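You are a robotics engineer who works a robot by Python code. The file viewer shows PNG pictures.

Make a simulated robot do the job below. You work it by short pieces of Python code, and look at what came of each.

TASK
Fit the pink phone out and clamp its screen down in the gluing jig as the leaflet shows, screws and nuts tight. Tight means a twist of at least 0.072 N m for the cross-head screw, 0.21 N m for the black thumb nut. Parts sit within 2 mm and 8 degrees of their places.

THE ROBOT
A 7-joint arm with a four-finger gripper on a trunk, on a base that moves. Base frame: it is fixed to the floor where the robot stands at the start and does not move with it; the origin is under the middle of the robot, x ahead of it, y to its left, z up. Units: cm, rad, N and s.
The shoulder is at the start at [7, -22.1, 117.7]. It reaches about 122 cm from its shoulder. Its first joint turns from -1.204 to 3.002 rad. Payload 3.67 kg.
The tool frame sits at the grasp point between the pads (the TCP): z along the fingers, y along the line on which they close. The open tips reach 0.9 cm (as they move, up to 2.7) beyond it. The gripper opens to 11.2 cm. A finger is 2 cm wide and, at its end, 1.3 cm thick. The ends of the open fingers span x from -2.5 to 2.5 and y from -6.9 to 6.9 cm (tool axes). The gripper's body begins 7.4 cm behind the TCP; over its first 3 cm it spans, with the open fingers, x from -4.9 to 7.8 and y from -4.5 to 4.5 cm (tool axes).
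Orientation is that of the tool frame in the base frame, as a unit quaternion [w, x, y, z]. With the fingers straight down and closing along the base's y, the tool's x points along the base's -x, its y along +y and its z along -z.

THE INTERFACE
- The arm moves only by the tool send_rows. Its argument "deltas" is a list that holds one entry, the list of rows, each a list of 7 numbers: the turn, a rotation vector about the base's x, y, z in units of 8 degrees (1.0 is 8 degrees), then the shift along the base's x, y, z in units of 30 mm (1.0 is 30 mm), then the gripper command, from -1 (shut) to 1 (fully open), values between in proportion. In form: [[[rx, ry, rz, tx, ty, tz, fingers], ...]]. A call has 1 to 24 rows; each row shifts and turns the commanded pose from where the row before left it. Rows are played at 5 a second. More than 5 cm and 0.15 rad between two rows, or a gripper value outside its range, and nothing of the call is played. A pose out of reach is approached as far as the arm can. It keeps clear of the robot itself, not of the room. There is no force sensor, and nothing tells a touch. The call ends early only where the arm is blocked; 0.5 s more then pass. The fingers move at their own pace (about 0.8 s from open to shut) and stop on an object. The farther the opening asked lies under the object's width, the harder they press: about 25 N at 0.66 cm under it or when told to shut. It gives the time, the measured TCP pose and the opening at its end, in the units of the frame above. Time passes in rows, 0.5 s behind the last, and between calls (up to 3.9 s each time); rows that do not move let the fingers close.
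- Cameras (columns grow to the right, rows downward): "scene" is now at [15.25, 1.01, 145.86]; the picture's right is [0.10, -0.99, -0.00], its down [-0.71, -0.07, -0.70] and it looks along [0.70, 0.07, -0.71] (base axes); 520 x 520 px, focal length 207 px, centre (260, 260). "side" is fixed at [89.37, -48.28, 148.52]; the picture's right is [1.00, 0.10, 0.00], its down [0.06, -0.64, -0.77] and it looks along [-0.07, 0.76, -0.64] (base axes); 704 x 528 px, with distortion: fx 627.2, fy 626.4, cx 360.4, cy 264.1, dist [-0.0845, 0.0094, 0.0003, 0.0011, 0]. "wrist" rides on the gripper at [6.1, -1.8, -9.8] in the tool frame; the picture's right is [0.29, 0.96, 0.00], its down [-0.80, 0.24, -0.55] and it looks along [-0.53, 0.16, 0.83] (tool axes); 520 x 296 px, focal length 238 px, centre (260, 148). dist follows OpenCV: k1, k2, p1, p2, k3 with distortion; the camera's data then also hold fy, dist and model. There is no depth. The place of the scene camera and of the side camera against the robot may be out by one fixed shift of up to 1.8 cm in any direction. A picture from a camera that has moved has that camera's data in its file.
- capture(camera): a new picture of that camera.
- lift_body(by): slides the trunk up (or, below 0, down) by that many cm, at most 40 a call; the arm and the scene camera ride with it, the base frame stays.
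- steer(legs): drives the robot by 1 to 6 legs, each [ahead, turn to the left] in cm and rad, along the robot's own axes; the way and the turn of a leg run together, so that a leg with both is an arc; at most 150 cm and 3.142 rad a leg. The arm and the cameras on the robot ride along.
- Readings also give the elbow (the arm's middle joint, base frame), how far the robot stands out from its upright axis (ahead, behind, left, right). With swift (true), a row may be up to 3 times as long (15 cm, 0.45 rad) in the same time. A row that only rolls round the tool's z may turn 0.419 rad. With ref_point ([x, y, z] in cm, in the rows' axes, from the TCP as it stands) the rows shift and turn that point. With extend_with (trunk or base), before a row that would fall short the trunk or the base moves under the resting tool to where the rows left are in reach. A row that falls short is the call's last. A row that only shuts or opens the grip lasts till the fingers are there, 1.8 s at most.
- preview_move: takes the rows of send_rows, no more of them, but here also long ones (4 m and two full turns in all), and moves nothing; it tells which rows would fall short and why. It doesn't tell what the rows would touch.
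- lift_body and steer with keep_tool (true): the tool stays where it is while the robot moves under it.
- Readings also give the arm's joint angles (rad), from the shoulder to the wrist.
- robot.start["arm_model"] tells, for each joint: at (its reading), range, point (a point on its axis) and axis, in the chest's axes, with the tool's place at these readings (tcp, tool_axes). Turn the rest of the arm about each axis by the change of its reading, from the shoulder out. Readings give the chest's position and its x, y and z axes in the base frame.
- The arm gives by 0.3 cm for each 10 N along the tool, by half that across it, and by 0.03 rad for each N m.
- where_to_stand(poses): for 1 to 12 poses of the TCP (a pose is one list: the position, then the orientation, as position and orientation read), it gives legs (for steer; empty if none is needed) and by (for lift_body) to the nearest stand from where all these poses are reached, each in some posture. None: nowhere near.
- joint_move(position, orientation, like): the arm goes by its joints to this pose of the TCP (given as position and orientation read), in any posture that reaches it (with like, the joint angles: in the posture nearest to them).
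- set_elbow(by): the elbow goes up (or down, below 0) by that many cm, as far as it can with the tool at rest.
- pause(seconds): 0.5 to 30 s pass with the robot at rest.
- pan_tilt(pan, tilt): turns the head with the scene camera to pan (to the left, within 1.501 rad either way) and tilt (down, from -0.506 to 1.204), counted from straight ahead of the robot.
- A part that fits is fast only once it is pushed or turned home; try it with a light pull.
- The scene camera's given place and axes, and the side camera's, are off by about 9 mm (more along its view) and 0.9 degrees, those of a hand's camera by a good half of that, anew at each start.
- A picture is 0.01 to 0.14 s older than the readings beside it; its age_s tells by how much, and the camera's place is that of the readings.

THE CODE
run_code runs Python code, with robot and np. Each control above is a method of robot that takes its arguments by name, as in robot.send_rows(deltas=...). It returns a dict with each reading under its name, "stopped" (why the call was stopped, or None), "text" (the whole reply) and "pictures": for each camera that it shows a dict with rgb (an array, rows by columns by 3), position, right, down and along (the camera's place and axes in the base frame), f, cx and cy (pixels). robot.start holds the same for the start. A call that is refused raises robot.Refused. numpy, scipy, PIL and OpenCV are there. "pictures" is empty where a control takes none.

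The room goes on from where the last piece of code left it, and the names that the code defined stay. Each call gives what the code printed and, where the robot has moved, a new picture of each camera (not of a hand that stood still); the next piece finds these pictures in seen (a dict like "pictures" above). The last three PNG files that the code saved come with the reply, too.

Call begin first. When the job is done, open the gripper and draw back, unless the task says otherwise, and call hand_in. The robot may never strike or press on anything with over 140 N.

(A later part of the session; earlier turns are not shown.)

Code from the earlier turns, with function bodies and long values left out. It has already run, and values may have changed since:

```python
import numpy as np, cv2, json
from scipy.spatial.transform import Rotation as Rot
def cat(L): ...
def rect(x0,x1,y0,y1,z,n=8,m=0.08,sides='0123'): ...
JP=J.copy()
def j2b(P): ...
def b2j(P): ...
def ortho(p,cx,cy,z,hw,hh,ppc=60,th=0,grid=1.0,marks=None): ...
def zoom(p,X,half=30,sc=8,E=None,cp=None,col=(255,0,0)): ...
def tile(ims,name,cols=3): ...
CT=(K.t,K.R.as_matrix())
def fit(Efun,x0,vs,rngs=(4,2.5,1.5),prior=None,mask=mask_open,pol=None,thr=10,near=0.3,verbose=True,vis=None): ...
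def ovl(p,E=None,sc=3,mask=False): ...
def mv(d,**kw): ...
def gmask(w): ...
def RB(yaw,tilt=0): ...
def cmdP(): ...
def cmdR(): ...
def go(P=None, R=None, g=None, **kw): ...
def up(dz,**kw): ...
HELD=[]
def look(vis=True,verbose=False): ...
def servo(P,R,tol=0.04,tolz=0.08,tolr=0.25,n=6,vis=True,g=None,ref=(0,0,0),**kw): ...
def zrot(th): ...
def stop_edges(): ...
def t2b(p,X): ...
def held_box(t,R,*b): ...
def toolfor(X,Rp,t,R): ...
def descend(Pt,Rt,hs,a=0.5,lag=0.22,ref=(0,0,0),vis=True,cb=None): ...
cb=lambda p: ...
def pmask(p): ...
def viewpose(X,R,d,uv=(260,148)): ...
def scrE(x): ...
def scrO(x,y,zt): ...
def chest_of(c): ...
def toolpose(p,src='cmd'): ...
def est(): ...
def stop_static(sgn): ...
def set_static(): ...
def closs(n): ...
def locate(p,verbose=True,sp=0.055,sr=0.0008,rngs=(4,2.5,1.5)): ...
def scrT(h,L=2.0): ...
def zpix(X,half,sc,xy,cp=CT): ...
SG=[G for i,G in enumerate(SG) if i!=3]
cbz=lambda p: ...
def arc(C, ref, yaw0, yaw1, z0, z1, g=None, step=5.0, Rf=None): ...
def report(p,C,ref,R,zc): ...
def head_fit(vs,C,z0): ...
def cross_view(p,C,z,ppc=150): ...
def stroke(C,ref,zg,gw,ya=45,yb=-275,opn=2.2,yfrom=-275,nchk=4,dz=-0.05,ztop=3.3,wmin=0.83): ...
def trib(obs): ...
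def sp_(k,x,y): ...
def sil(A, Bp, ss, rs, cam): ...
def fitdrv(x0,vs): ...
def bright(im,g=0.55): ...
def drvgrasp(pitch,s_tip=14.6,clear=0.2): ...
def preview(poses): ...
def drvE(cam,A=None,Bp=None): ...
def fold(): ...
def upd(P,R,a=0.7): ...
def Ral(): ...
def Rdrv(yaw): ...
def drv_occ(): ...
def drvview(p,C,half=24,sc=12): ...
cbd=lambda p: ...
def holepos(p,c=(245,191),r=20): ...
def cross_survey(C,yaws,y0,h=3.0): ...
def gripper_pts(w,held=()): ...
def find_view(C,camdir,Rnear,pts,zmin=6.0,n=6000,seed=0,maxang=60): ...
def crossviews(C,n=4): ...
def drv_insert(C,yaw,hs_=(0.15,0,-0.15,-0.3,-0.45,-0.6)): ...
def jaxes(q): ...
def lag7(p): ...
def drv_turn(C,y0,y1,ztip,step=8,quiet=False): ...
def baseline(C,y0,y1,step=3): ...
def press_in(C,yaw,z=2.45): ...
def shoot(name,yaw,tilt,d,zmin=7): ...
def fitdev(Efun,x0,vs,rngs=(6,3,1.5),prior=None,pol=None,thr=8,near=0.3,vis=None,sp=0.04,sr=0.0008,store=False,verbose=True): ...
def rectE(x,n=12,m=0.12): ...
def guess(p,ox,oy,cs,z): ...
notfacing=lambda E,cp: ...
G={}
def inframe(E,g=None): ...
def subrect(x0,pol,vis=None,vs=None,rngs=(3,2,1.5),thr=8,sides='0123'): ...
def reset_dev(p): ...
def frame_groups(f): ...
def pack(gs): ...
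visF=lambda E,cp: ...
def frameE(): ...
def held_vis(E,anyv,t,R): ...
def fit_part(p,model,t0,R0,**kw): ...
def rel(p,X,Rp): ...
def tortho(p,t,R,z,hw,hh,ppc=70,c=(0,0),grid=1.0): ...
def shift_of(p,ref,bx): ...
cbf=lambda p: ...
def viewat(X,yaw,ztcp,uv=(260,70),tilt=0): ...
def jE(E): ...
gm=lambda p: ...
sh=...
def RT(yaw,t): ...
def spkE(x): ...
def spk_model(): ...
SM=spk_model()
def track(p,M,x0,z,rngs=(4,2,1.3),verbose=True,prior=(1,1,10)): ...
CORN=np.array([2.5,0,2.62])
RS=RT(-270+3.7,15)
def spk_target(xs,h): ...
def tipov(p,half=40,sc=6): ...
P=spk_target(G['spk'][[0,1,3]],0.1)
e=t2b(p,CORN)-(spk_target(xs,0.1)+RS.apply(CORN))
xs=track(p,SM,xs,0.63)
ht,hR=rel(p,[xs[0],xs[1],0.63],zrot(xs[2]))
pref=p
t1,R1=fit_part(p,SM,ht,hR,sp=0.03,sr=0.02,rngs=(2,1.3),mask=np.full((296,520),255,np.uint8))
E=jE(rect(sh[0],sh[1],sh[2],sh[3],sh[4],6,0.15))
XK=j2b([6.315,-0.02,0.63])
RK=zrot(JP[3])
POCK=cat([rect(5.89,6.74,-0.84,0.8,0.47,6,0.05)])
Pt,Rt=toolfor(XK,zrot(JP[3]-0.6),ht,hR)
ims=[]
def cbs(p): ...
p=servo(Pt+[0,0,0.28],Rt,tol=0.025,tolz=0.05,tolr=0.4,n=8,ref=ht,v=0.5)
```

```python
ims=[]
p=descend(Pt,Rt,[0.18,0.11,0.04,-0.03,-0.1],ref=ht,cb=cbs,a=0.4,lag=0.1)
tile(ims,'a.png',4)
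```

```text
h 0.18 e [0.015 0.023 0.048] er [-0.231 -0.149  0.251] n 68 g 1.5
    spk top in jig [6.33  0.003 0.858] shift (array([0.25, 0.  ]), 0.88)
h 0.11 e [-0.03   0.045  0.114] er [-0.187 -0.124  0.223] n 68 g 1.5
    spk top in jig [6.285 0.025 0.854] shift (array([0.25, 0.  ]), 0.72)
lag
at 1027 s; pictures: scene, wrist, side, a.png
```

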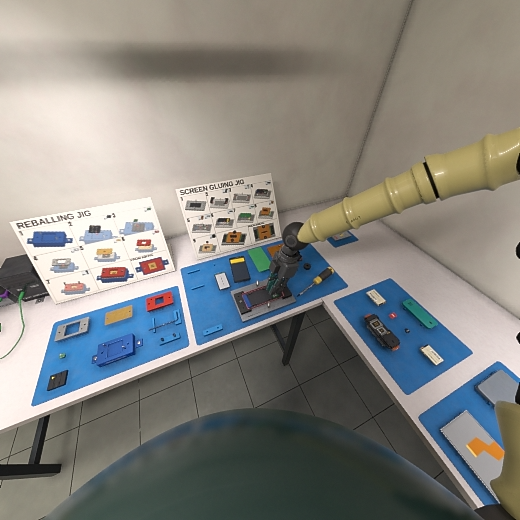

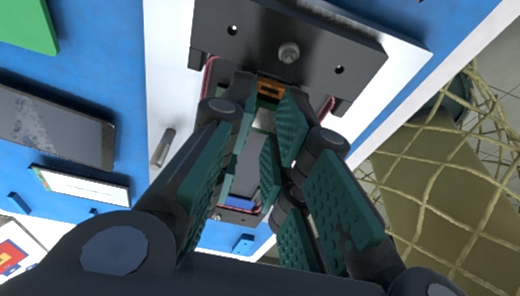

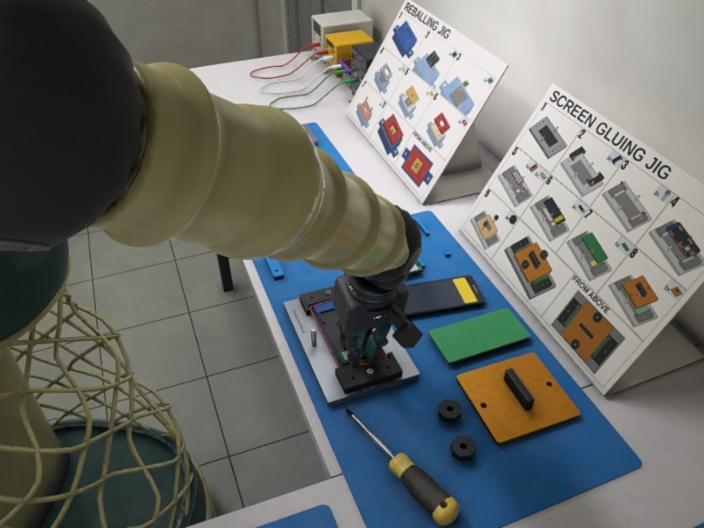

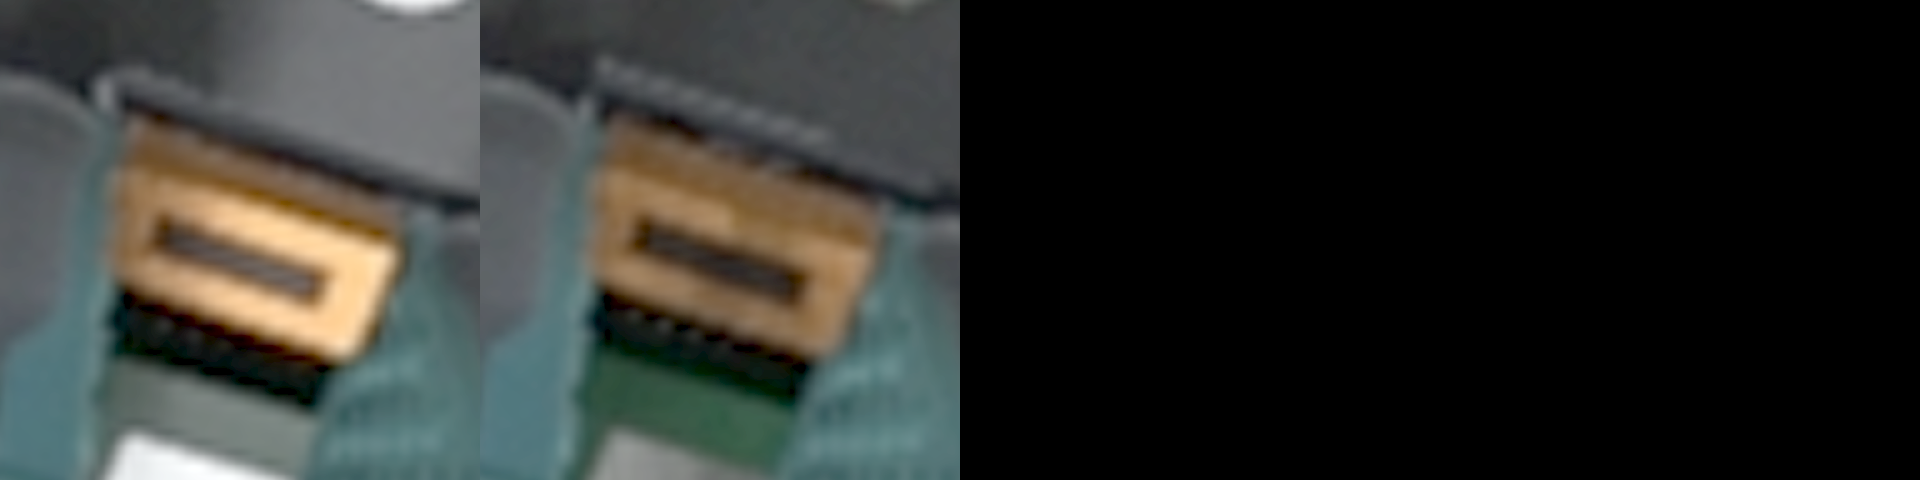

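```python
ims=[]
p=descend(Pt,Rt,[0.02],ref=ht,cb=cbs,a=0.0,lag=0.3)
tile(ims,'a.png',4)
```

```text
h 0.02 e [-0.039  0.064  0.175] er [-0.274 -0.217  0.163] n 67 g 1.5
    spk top in jig [6.276 0.044 0.825] shift (array([0.25, 0.  ]), 0.89)
at 1028 s; pictures: scene, wrist, side, a.png
```

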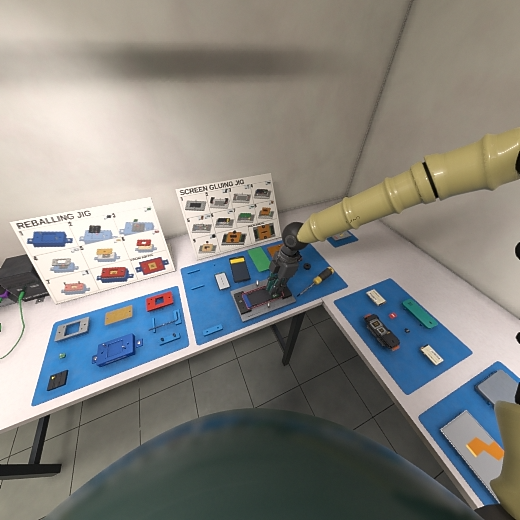

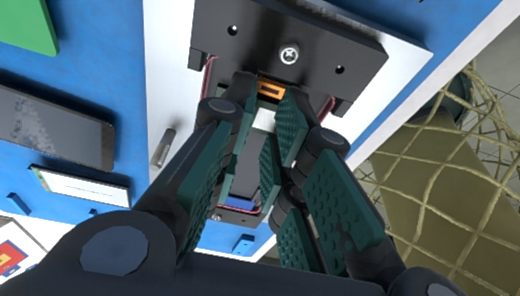

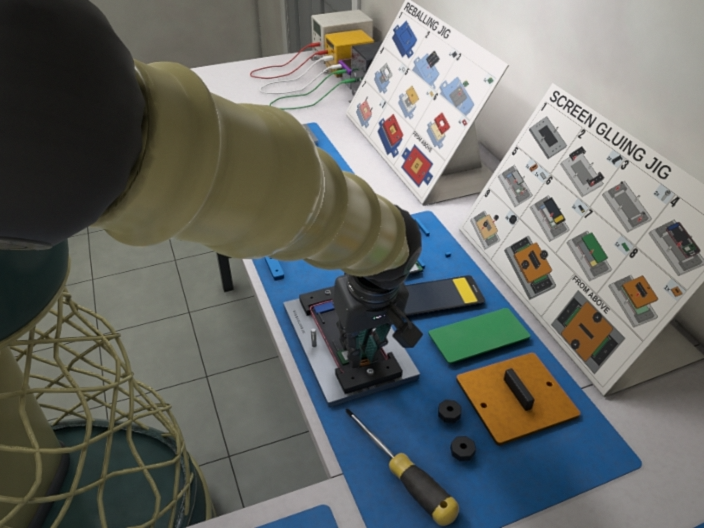

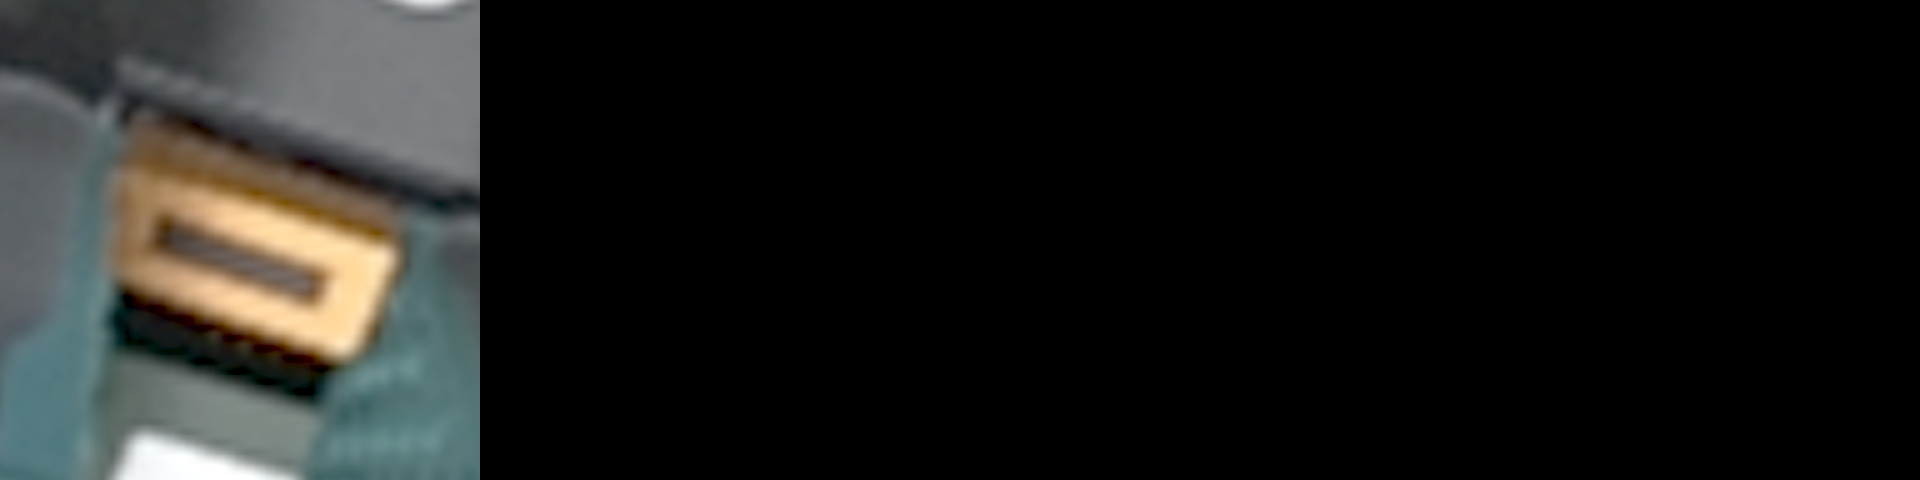

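```python
ims=[]
p=servo(Pt+[0,0,0.235],Rt,tol=0.018,tolz=0.03,tolr=0.45,n=12,ref=ht,v=0.5); cbs(p)
X=b2j(t2b(p,ht))
if abs(X[0]-6.315)<0.025 and abs(X[1]+0.02)<0.03:
    go(g=1.9,hold=3); p=look(); cbs(p); HELD[:]=[]
    xs=track(p,SM,[*XK[:2],0],XK[2]); print(b2j([*xs[:2],XK[2]]),xs[2])
    up(1.2,v=0.5); p=look(); xs=track(p,SM,[*XK[:2],0],XK[2]); print(b2j([*xs[:2],XK[2]]),xs[2]); ims.append(bright(zoom(p,XK,24,10)))
tile(ims,'a.png',4)
```

```text
servo 3 OK P [4.578 1.099 5.197] e [-0.009 -0.008 -0.005] er [ 0.122  0.389 -0.232] n 67 grip 1.5
    spk top in jig [ 6.306 -0.028  0.86 ] shift (array([0.25, 0.  ]), 0.89)
    spk top in jig [ 6.342 -0.026  0.84 ] shift (array([ 0.25, -1.  ]), 0.88)
fit [5.87  1.108 1.851] n [30] med px 0.08
[ 6.269 -0.041  0.63 ] 1.851280452187259
fit [5.878 1.116 1.985] n [30] med px 0.04
[ 6.277 -0.033  0.63 ] 1.9850222658825476
at 1032 s; pictures: scene, wrist, side, a.png
```

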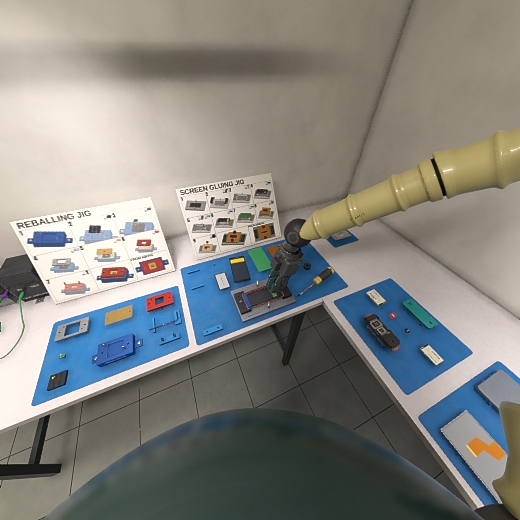

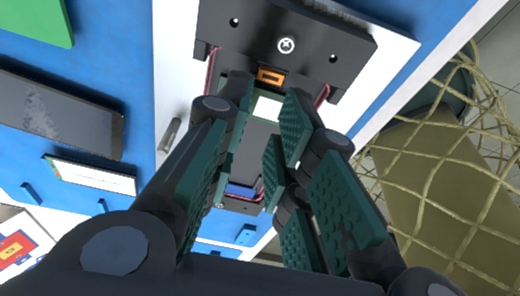

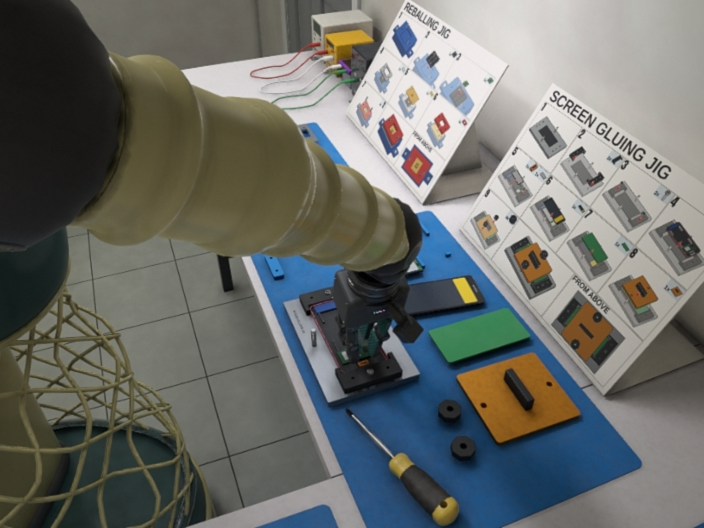

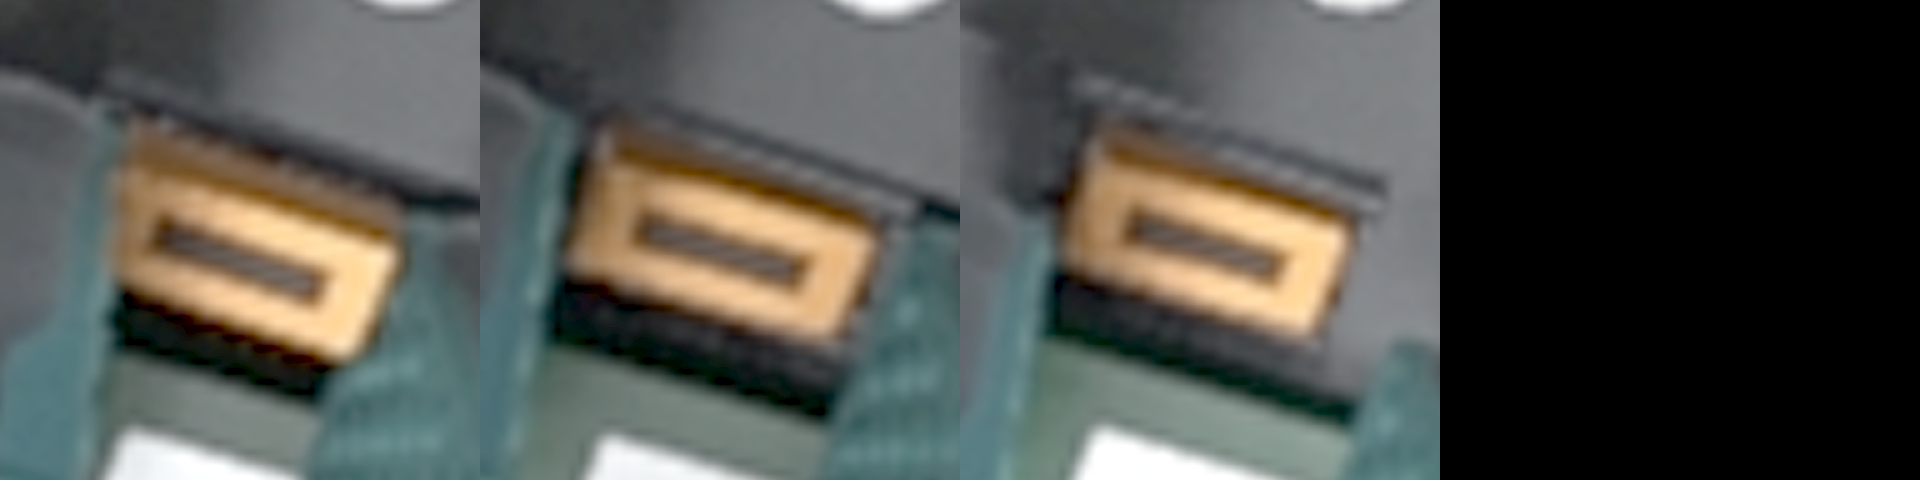

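```python
up(5,v=1.5); go(g=11.2,hold=2); KV=[]
def views(X,lst,ztr=9):
    out=[]
    for yaw,uv,z in lst:
        P,R=viewat(X,yaw,z,uv); go(np.r_[P[:2],max(ztr,z)],R); go(P,R,v=1.5); p=look(); upd(p['P'],p['R']); out.append(p); go(np.r_[P[:2],max(ztr,z)],v=2)
    print([len(p['used']) for p in out]); return out
KV=views(XK,[(-270,(260,90),6.6),(-180,(260,170),6.6),(-90,(260,130),6.6),(0,(260,170),6.6)])
def pose6(E,x): 
    R=Rot.from_euler('xyz',x[3:6],degrees=True); return R.apply(E[0])+x[:3],R.apply(E[1])
x=fit(lambda x:pose6(rect(-0.131,0.131,-0.485,0.485,0,5,0.2),x),[*XK,0,0,1],KV,rngs=(2.5,1.5,1.2),mask=gm,pol=[.8,.5,.2],prior=[1,1,1,10,10,10]); print(b2j(x[:3]),x[3:])
tile([bright(zoom(q,XK,22,10),0.6) for q in KV]+[bright(ortho(q,*XK,1.4,1.4,157,JP[3],0.5),0.6) for q in KV],'a.png',4)
```

```text
[132, 102, 92, 135]
fit [ 5.917  1.117  2.211  0.31  -2.736  1.608] n [20, 20, 20, 20] med px 0.05
[ 6.316 -0.033  0.724] [ 0.31  -2.736  1.608]
at 1051 s; pictures: scene, wrist, side, a.png
```

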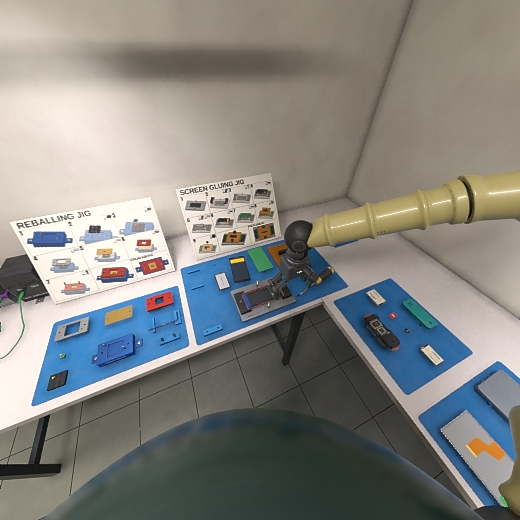

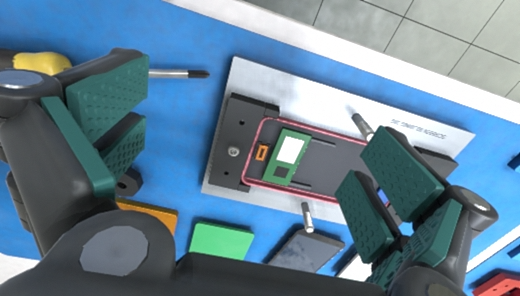

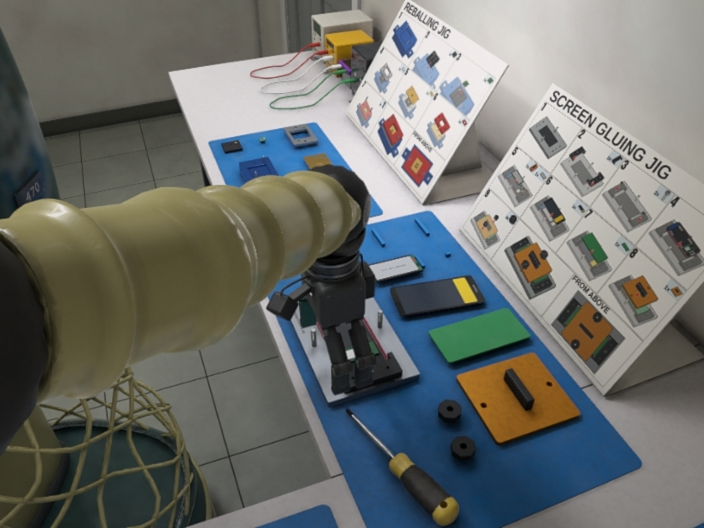

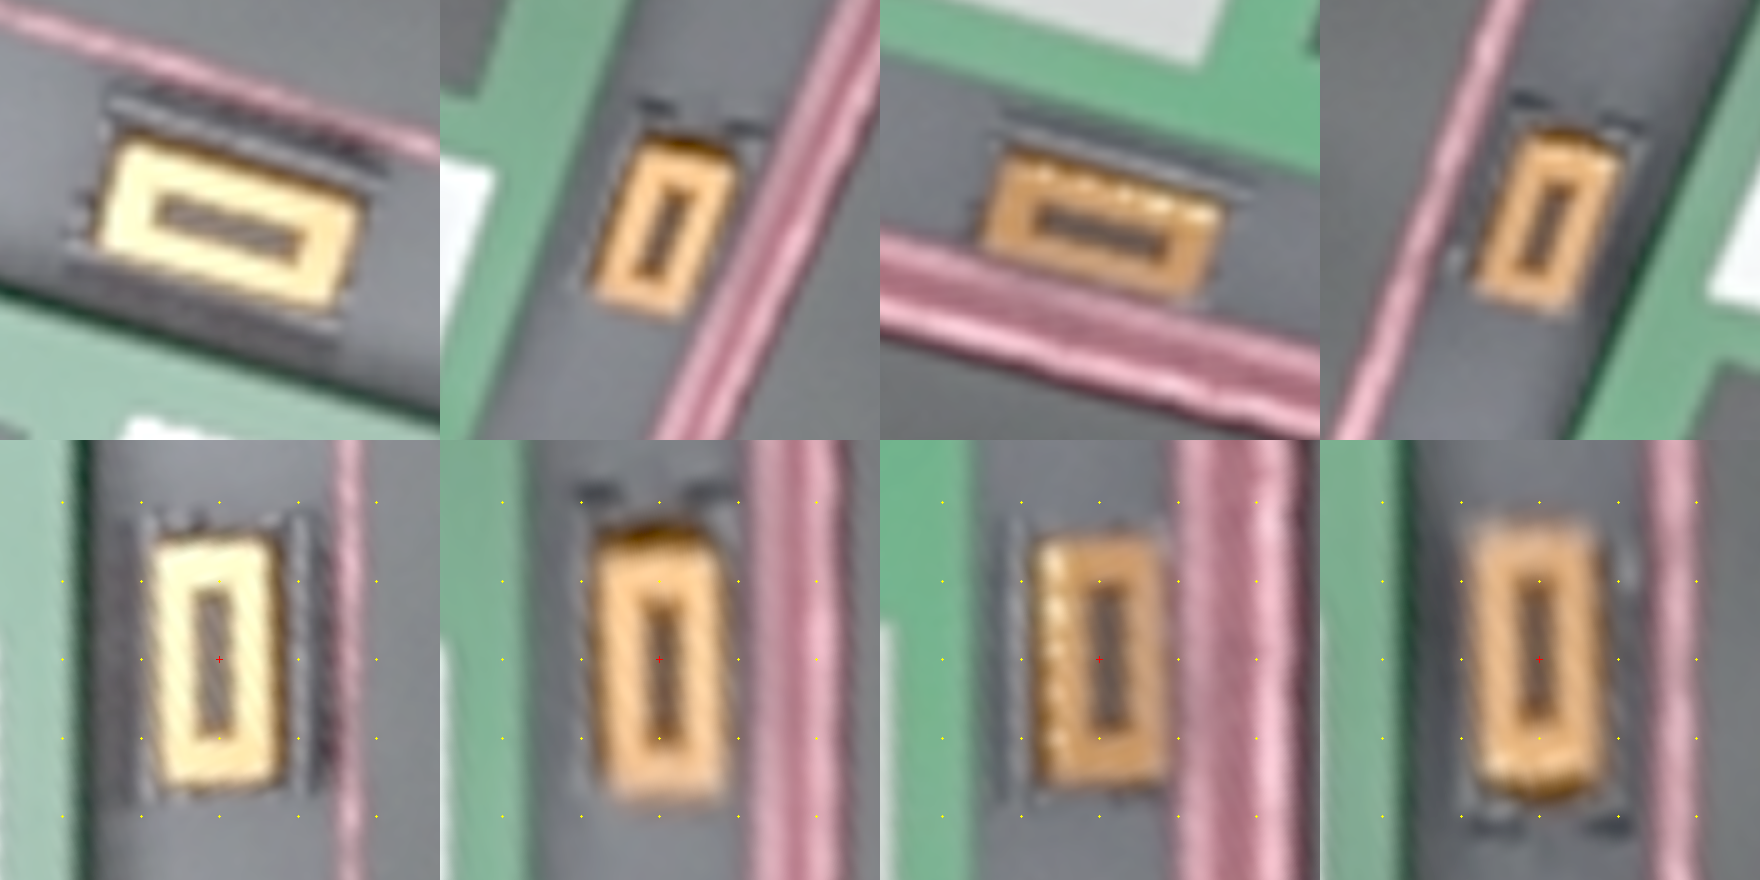

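```python
def turn_to(P,yaws,z=10,g=None):
    for y in yaws: go(np.r_[P[:2],z],RB(y),g=g)
C0=np.array([2.5,0,2.56]); Rp=RT(-270,15); Xp=j2b([6.36,-0.03,0.724]); Pp=Xp-Rp.apply(C0)
turn_to(Pp,[-135,-265],g=0); go(np.r_[Pp[:2],9],Rp,g=0,hold=1); p=look(); upd(p['P'],p['R'])
p=servo(Pp+[0,0,0.6],Rp,tol=0.05,tolr=0.4,n=5,ref=C0,v=1.2)
ims=[tipov(p)]
def cbp(p): print('    corner',b2j(t2b(p,C0))); ims.append(bright(tipov(p)))
p=descend(Pp,Rp,[0.25,0.1,0,-0.1,-0.2,-0.32],ref=C0,cb=cbp,a=0.3,lag=0.3)
tile(ims,'a.png',4)
```

```text
servo 4 OK P [4.234 1.16  5.934] e [0.031 0.038 0.006] er [-0.129 -0.117  0.133] n 59 grip 0.0
h 0.25 e [ 0.034 -0.065 -0.041] er [-0.085 -0.057  0.185] n 61 g 0.0
    corner [ 6.395 -0.095  0.933]
h 0.10 e [-0.03  -0.013  0.071] er [-0.025 -0.145  0.213] n 61 g 0.0
    corner [ 6.33  -0.043  0.895]
h 0.00 e [ 0.018 -0.028  0.007] er [-0.133 -0.053  0.15 ] n 61 g 0.0
    corner [ 6.378 -0.058  0.731]
h -0.10 e [ 0.054 -0.032 -0.014] er [-0.073 -0.036  0.194] n 61 g 0.0
    corner [ 6.414 -0.062  0.61 ]
h -0.20 e [0.03  0.    0.071] er [-0.051 -0.158  0.185] n 63 g 0.0
    corner [ 6.39  -0.03   0.595]
h -0.32 e [0.023 0.006 0.179] er [-0.065 -0.245  0.165] n 63 g 0.0
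    corner [ 6.383 -0.024  0.583]
at 1067 s; pictures: scene, wrist, side, a.png
```

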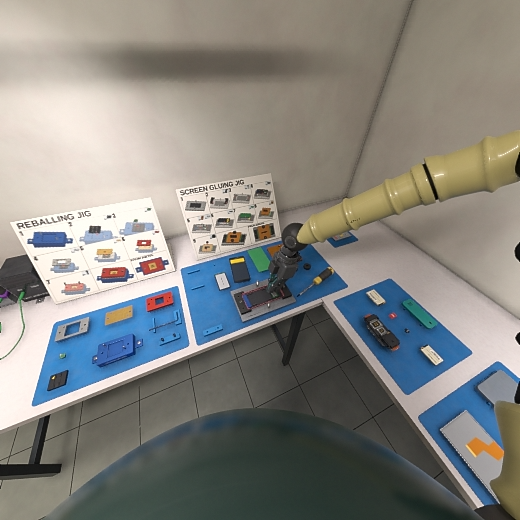

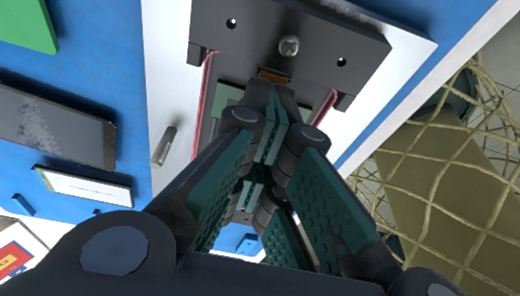

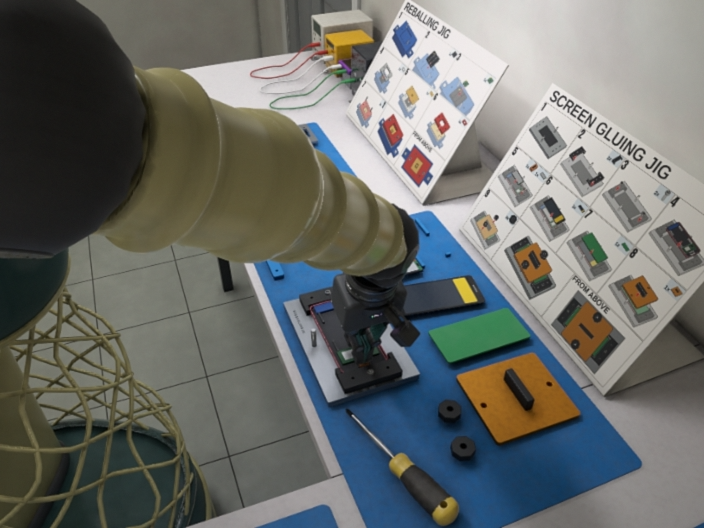

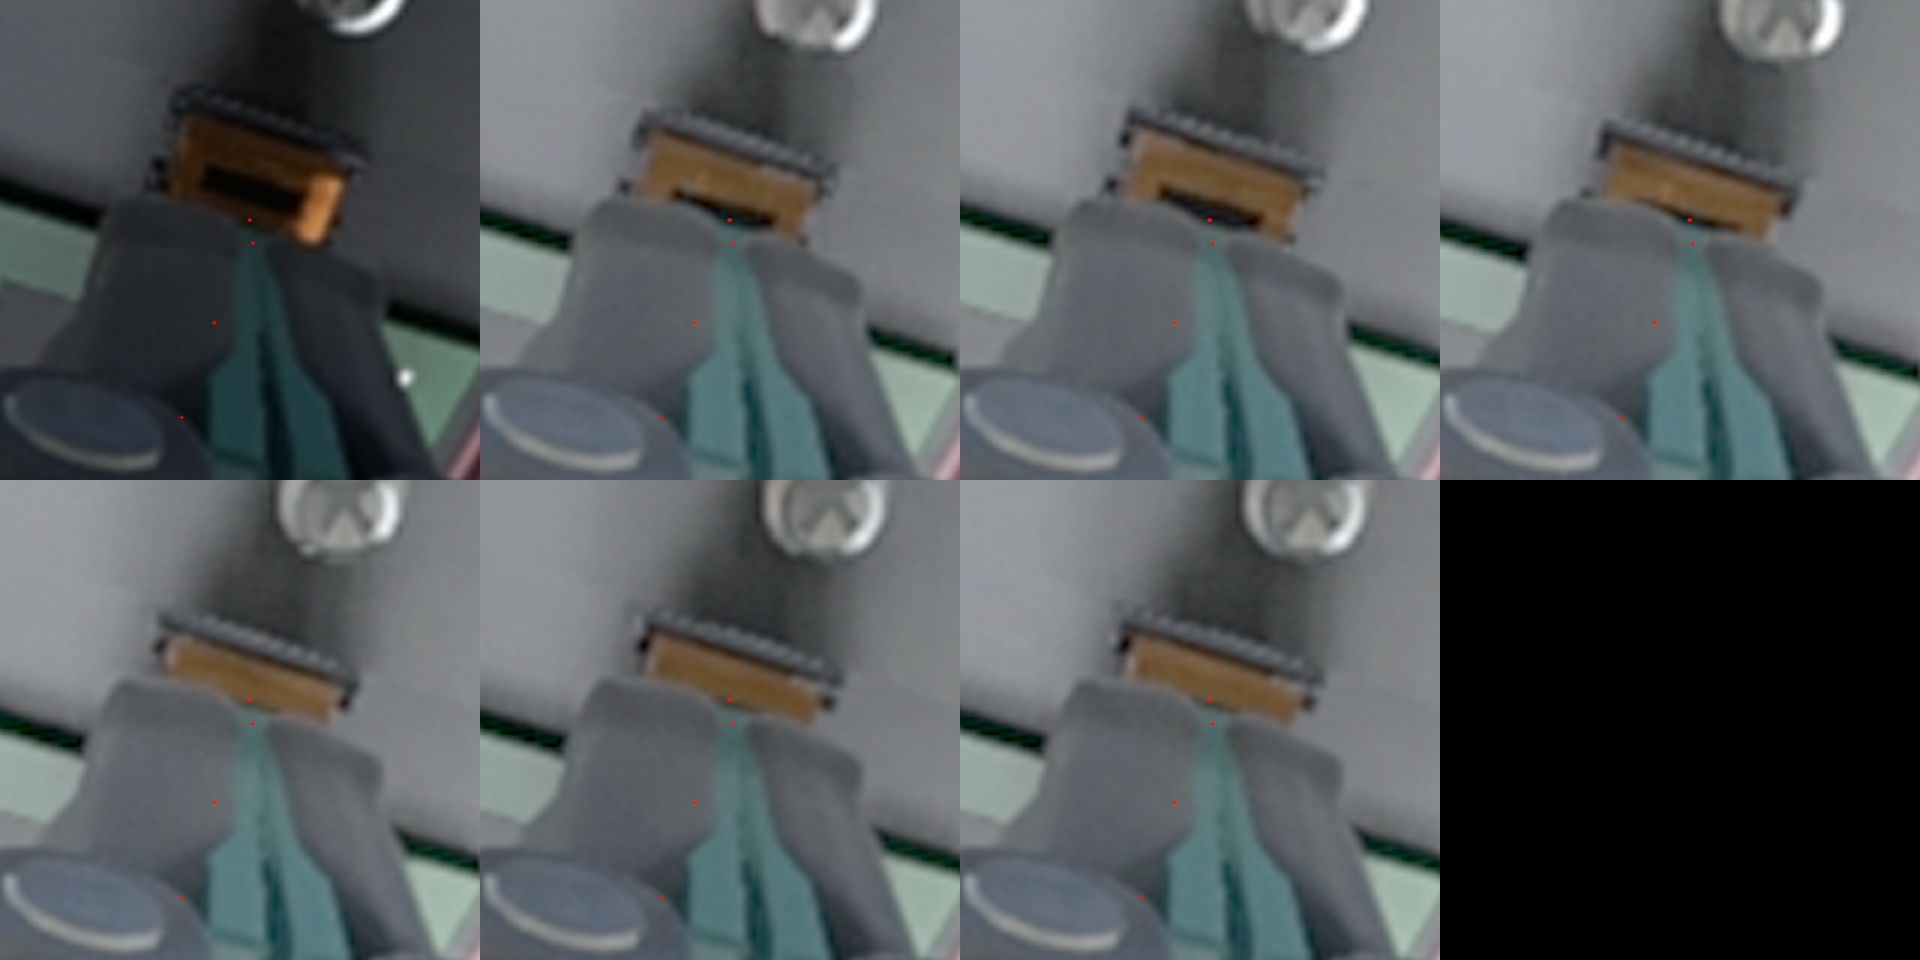

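```python
p=descend(Pp,Rp,[-0.45],ref=C0,cb=cbp,a=0.0,lag=0.5)
go(Pp+[0,0,0.8],Rp,v=0.5); up(4,v=1.5); go(g=11.2,hold=2)
KV=views(XK,[(-270,(260,90),6.6),(-180,(260,170),6.6),(-90,(260,130),6.6),(0,(260,170),6.6)])
x=fit(lambda x:pose6(rect(-0.131,0.131,-0.485,0.485,0,5,0.2),x),[*XK,0,0,1],KV,rngs=(2.5,1.5,1.2),mask=gm,pol=[.8,.5,.2],prior=[1,1,1,10,10,10]); print(b2j(x[:3]),x[3:])
tile([bright(zoom(q,XK,22,10),0.6) for q in KV]+[bright(ortho(q,*XK,1.4,1.4,157,JP[3],0.5),0.6) for q in KV],'a.png',4)
```

```text
h -0.45 e [0.014 0.011 0.299] er [-0.115 -0.221  0.105] n 63 g 0.0
    corner [ 6.374 -0.019  0.573]
[130, 101, 92, 135]
fit [ 5.91   1.134  2.217  0.666 -1.385  1.22 ] n [20, 20, 20, 20] med px 0.07
[ 6.309 -0.016  0.729] [ 0.666 -1.385  1.22 ]
at 1088 s; pictures: scene, wrist, side, a.png
```

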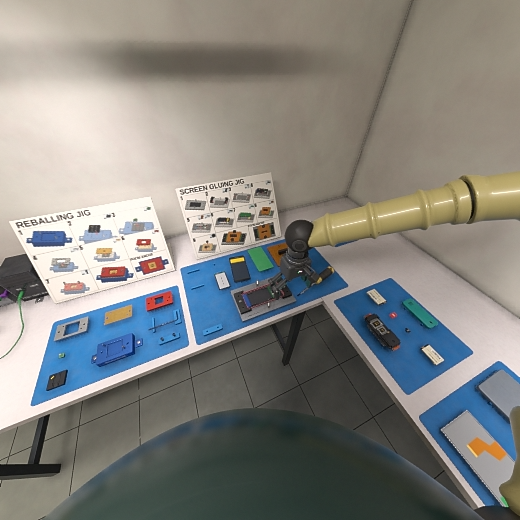

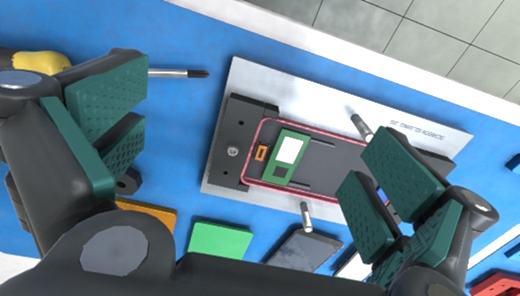

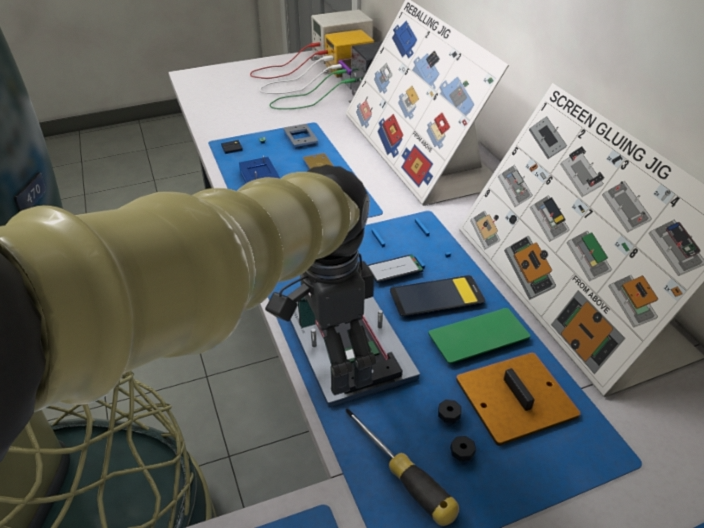

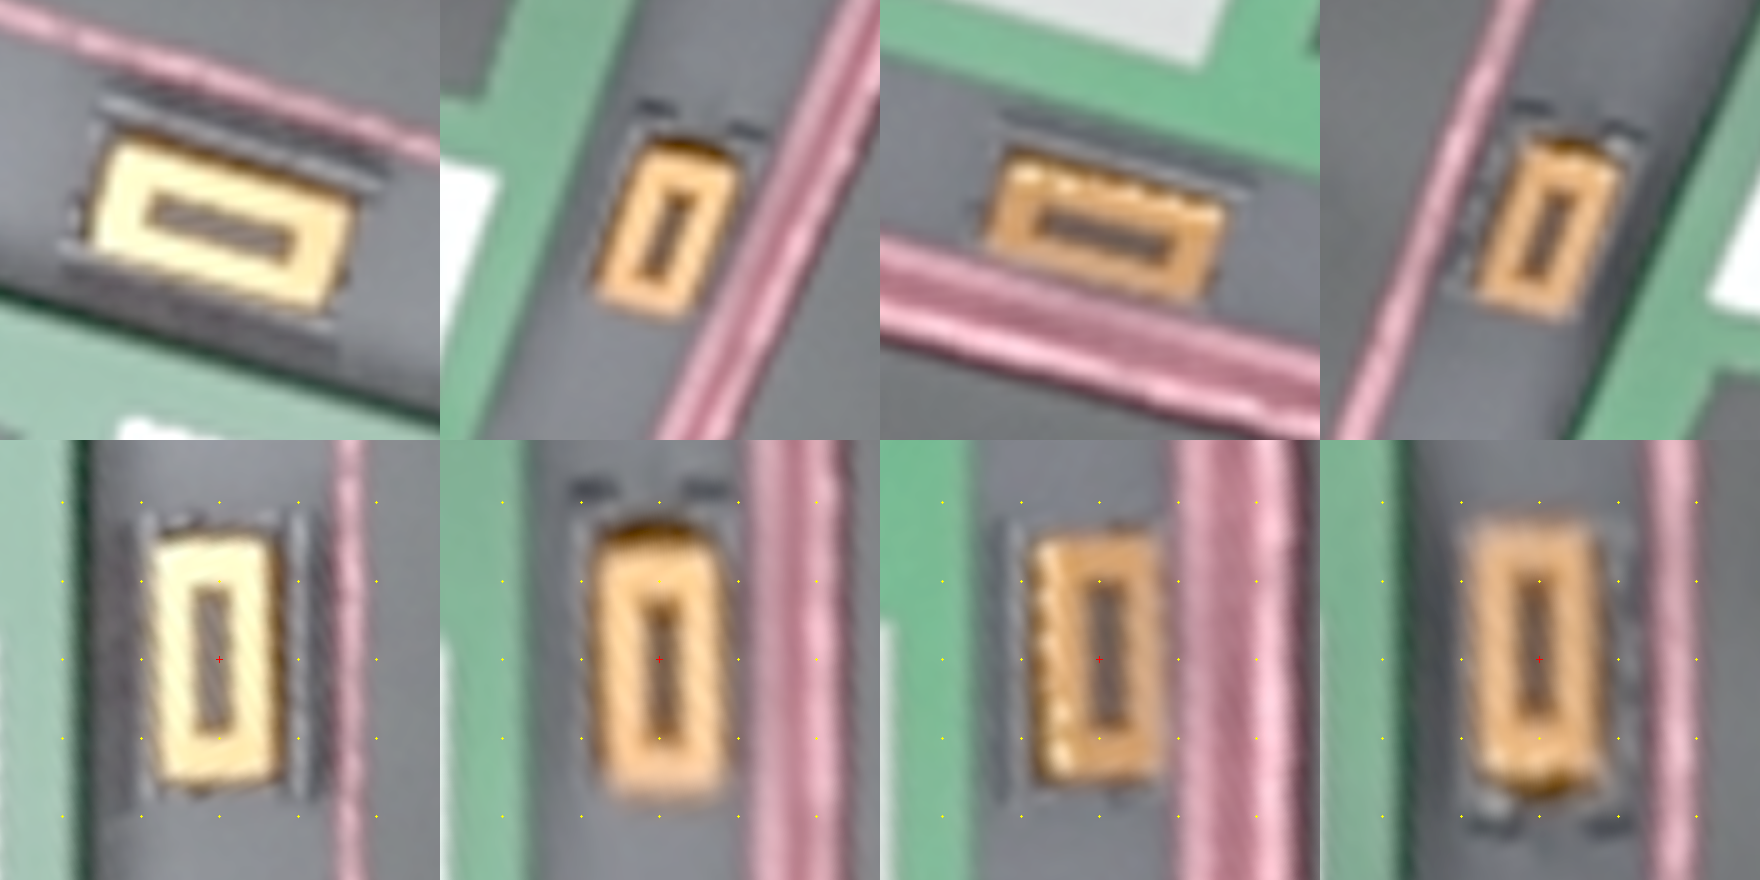

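```python
XB=np.array(G['batt'][:3]); print(G['batt'],G['label'])
BV=views(XB,[(0,(260,150),5.0),(-90,(260,170),4.5),(-180,(260,150),5.0),(-270,(260,170),4.5)])
tile([ovl(q,None,1.9) for q in BV],'a.png',2)
tile([bright(ortho(q,*XB,3.2,5.2,75,G['batt'][3],1),0.7) for q in BV],'b.png',4)
```

```text
[-12.224  14.32    1.389  -1.101   2.316   4.254] [-12.237  14.061   1.535  -1.095   1.926   3.777]
[12, 12, 20, 13]
at 1108 s; pictures: scene, wrist, side, a.png, b.png
```

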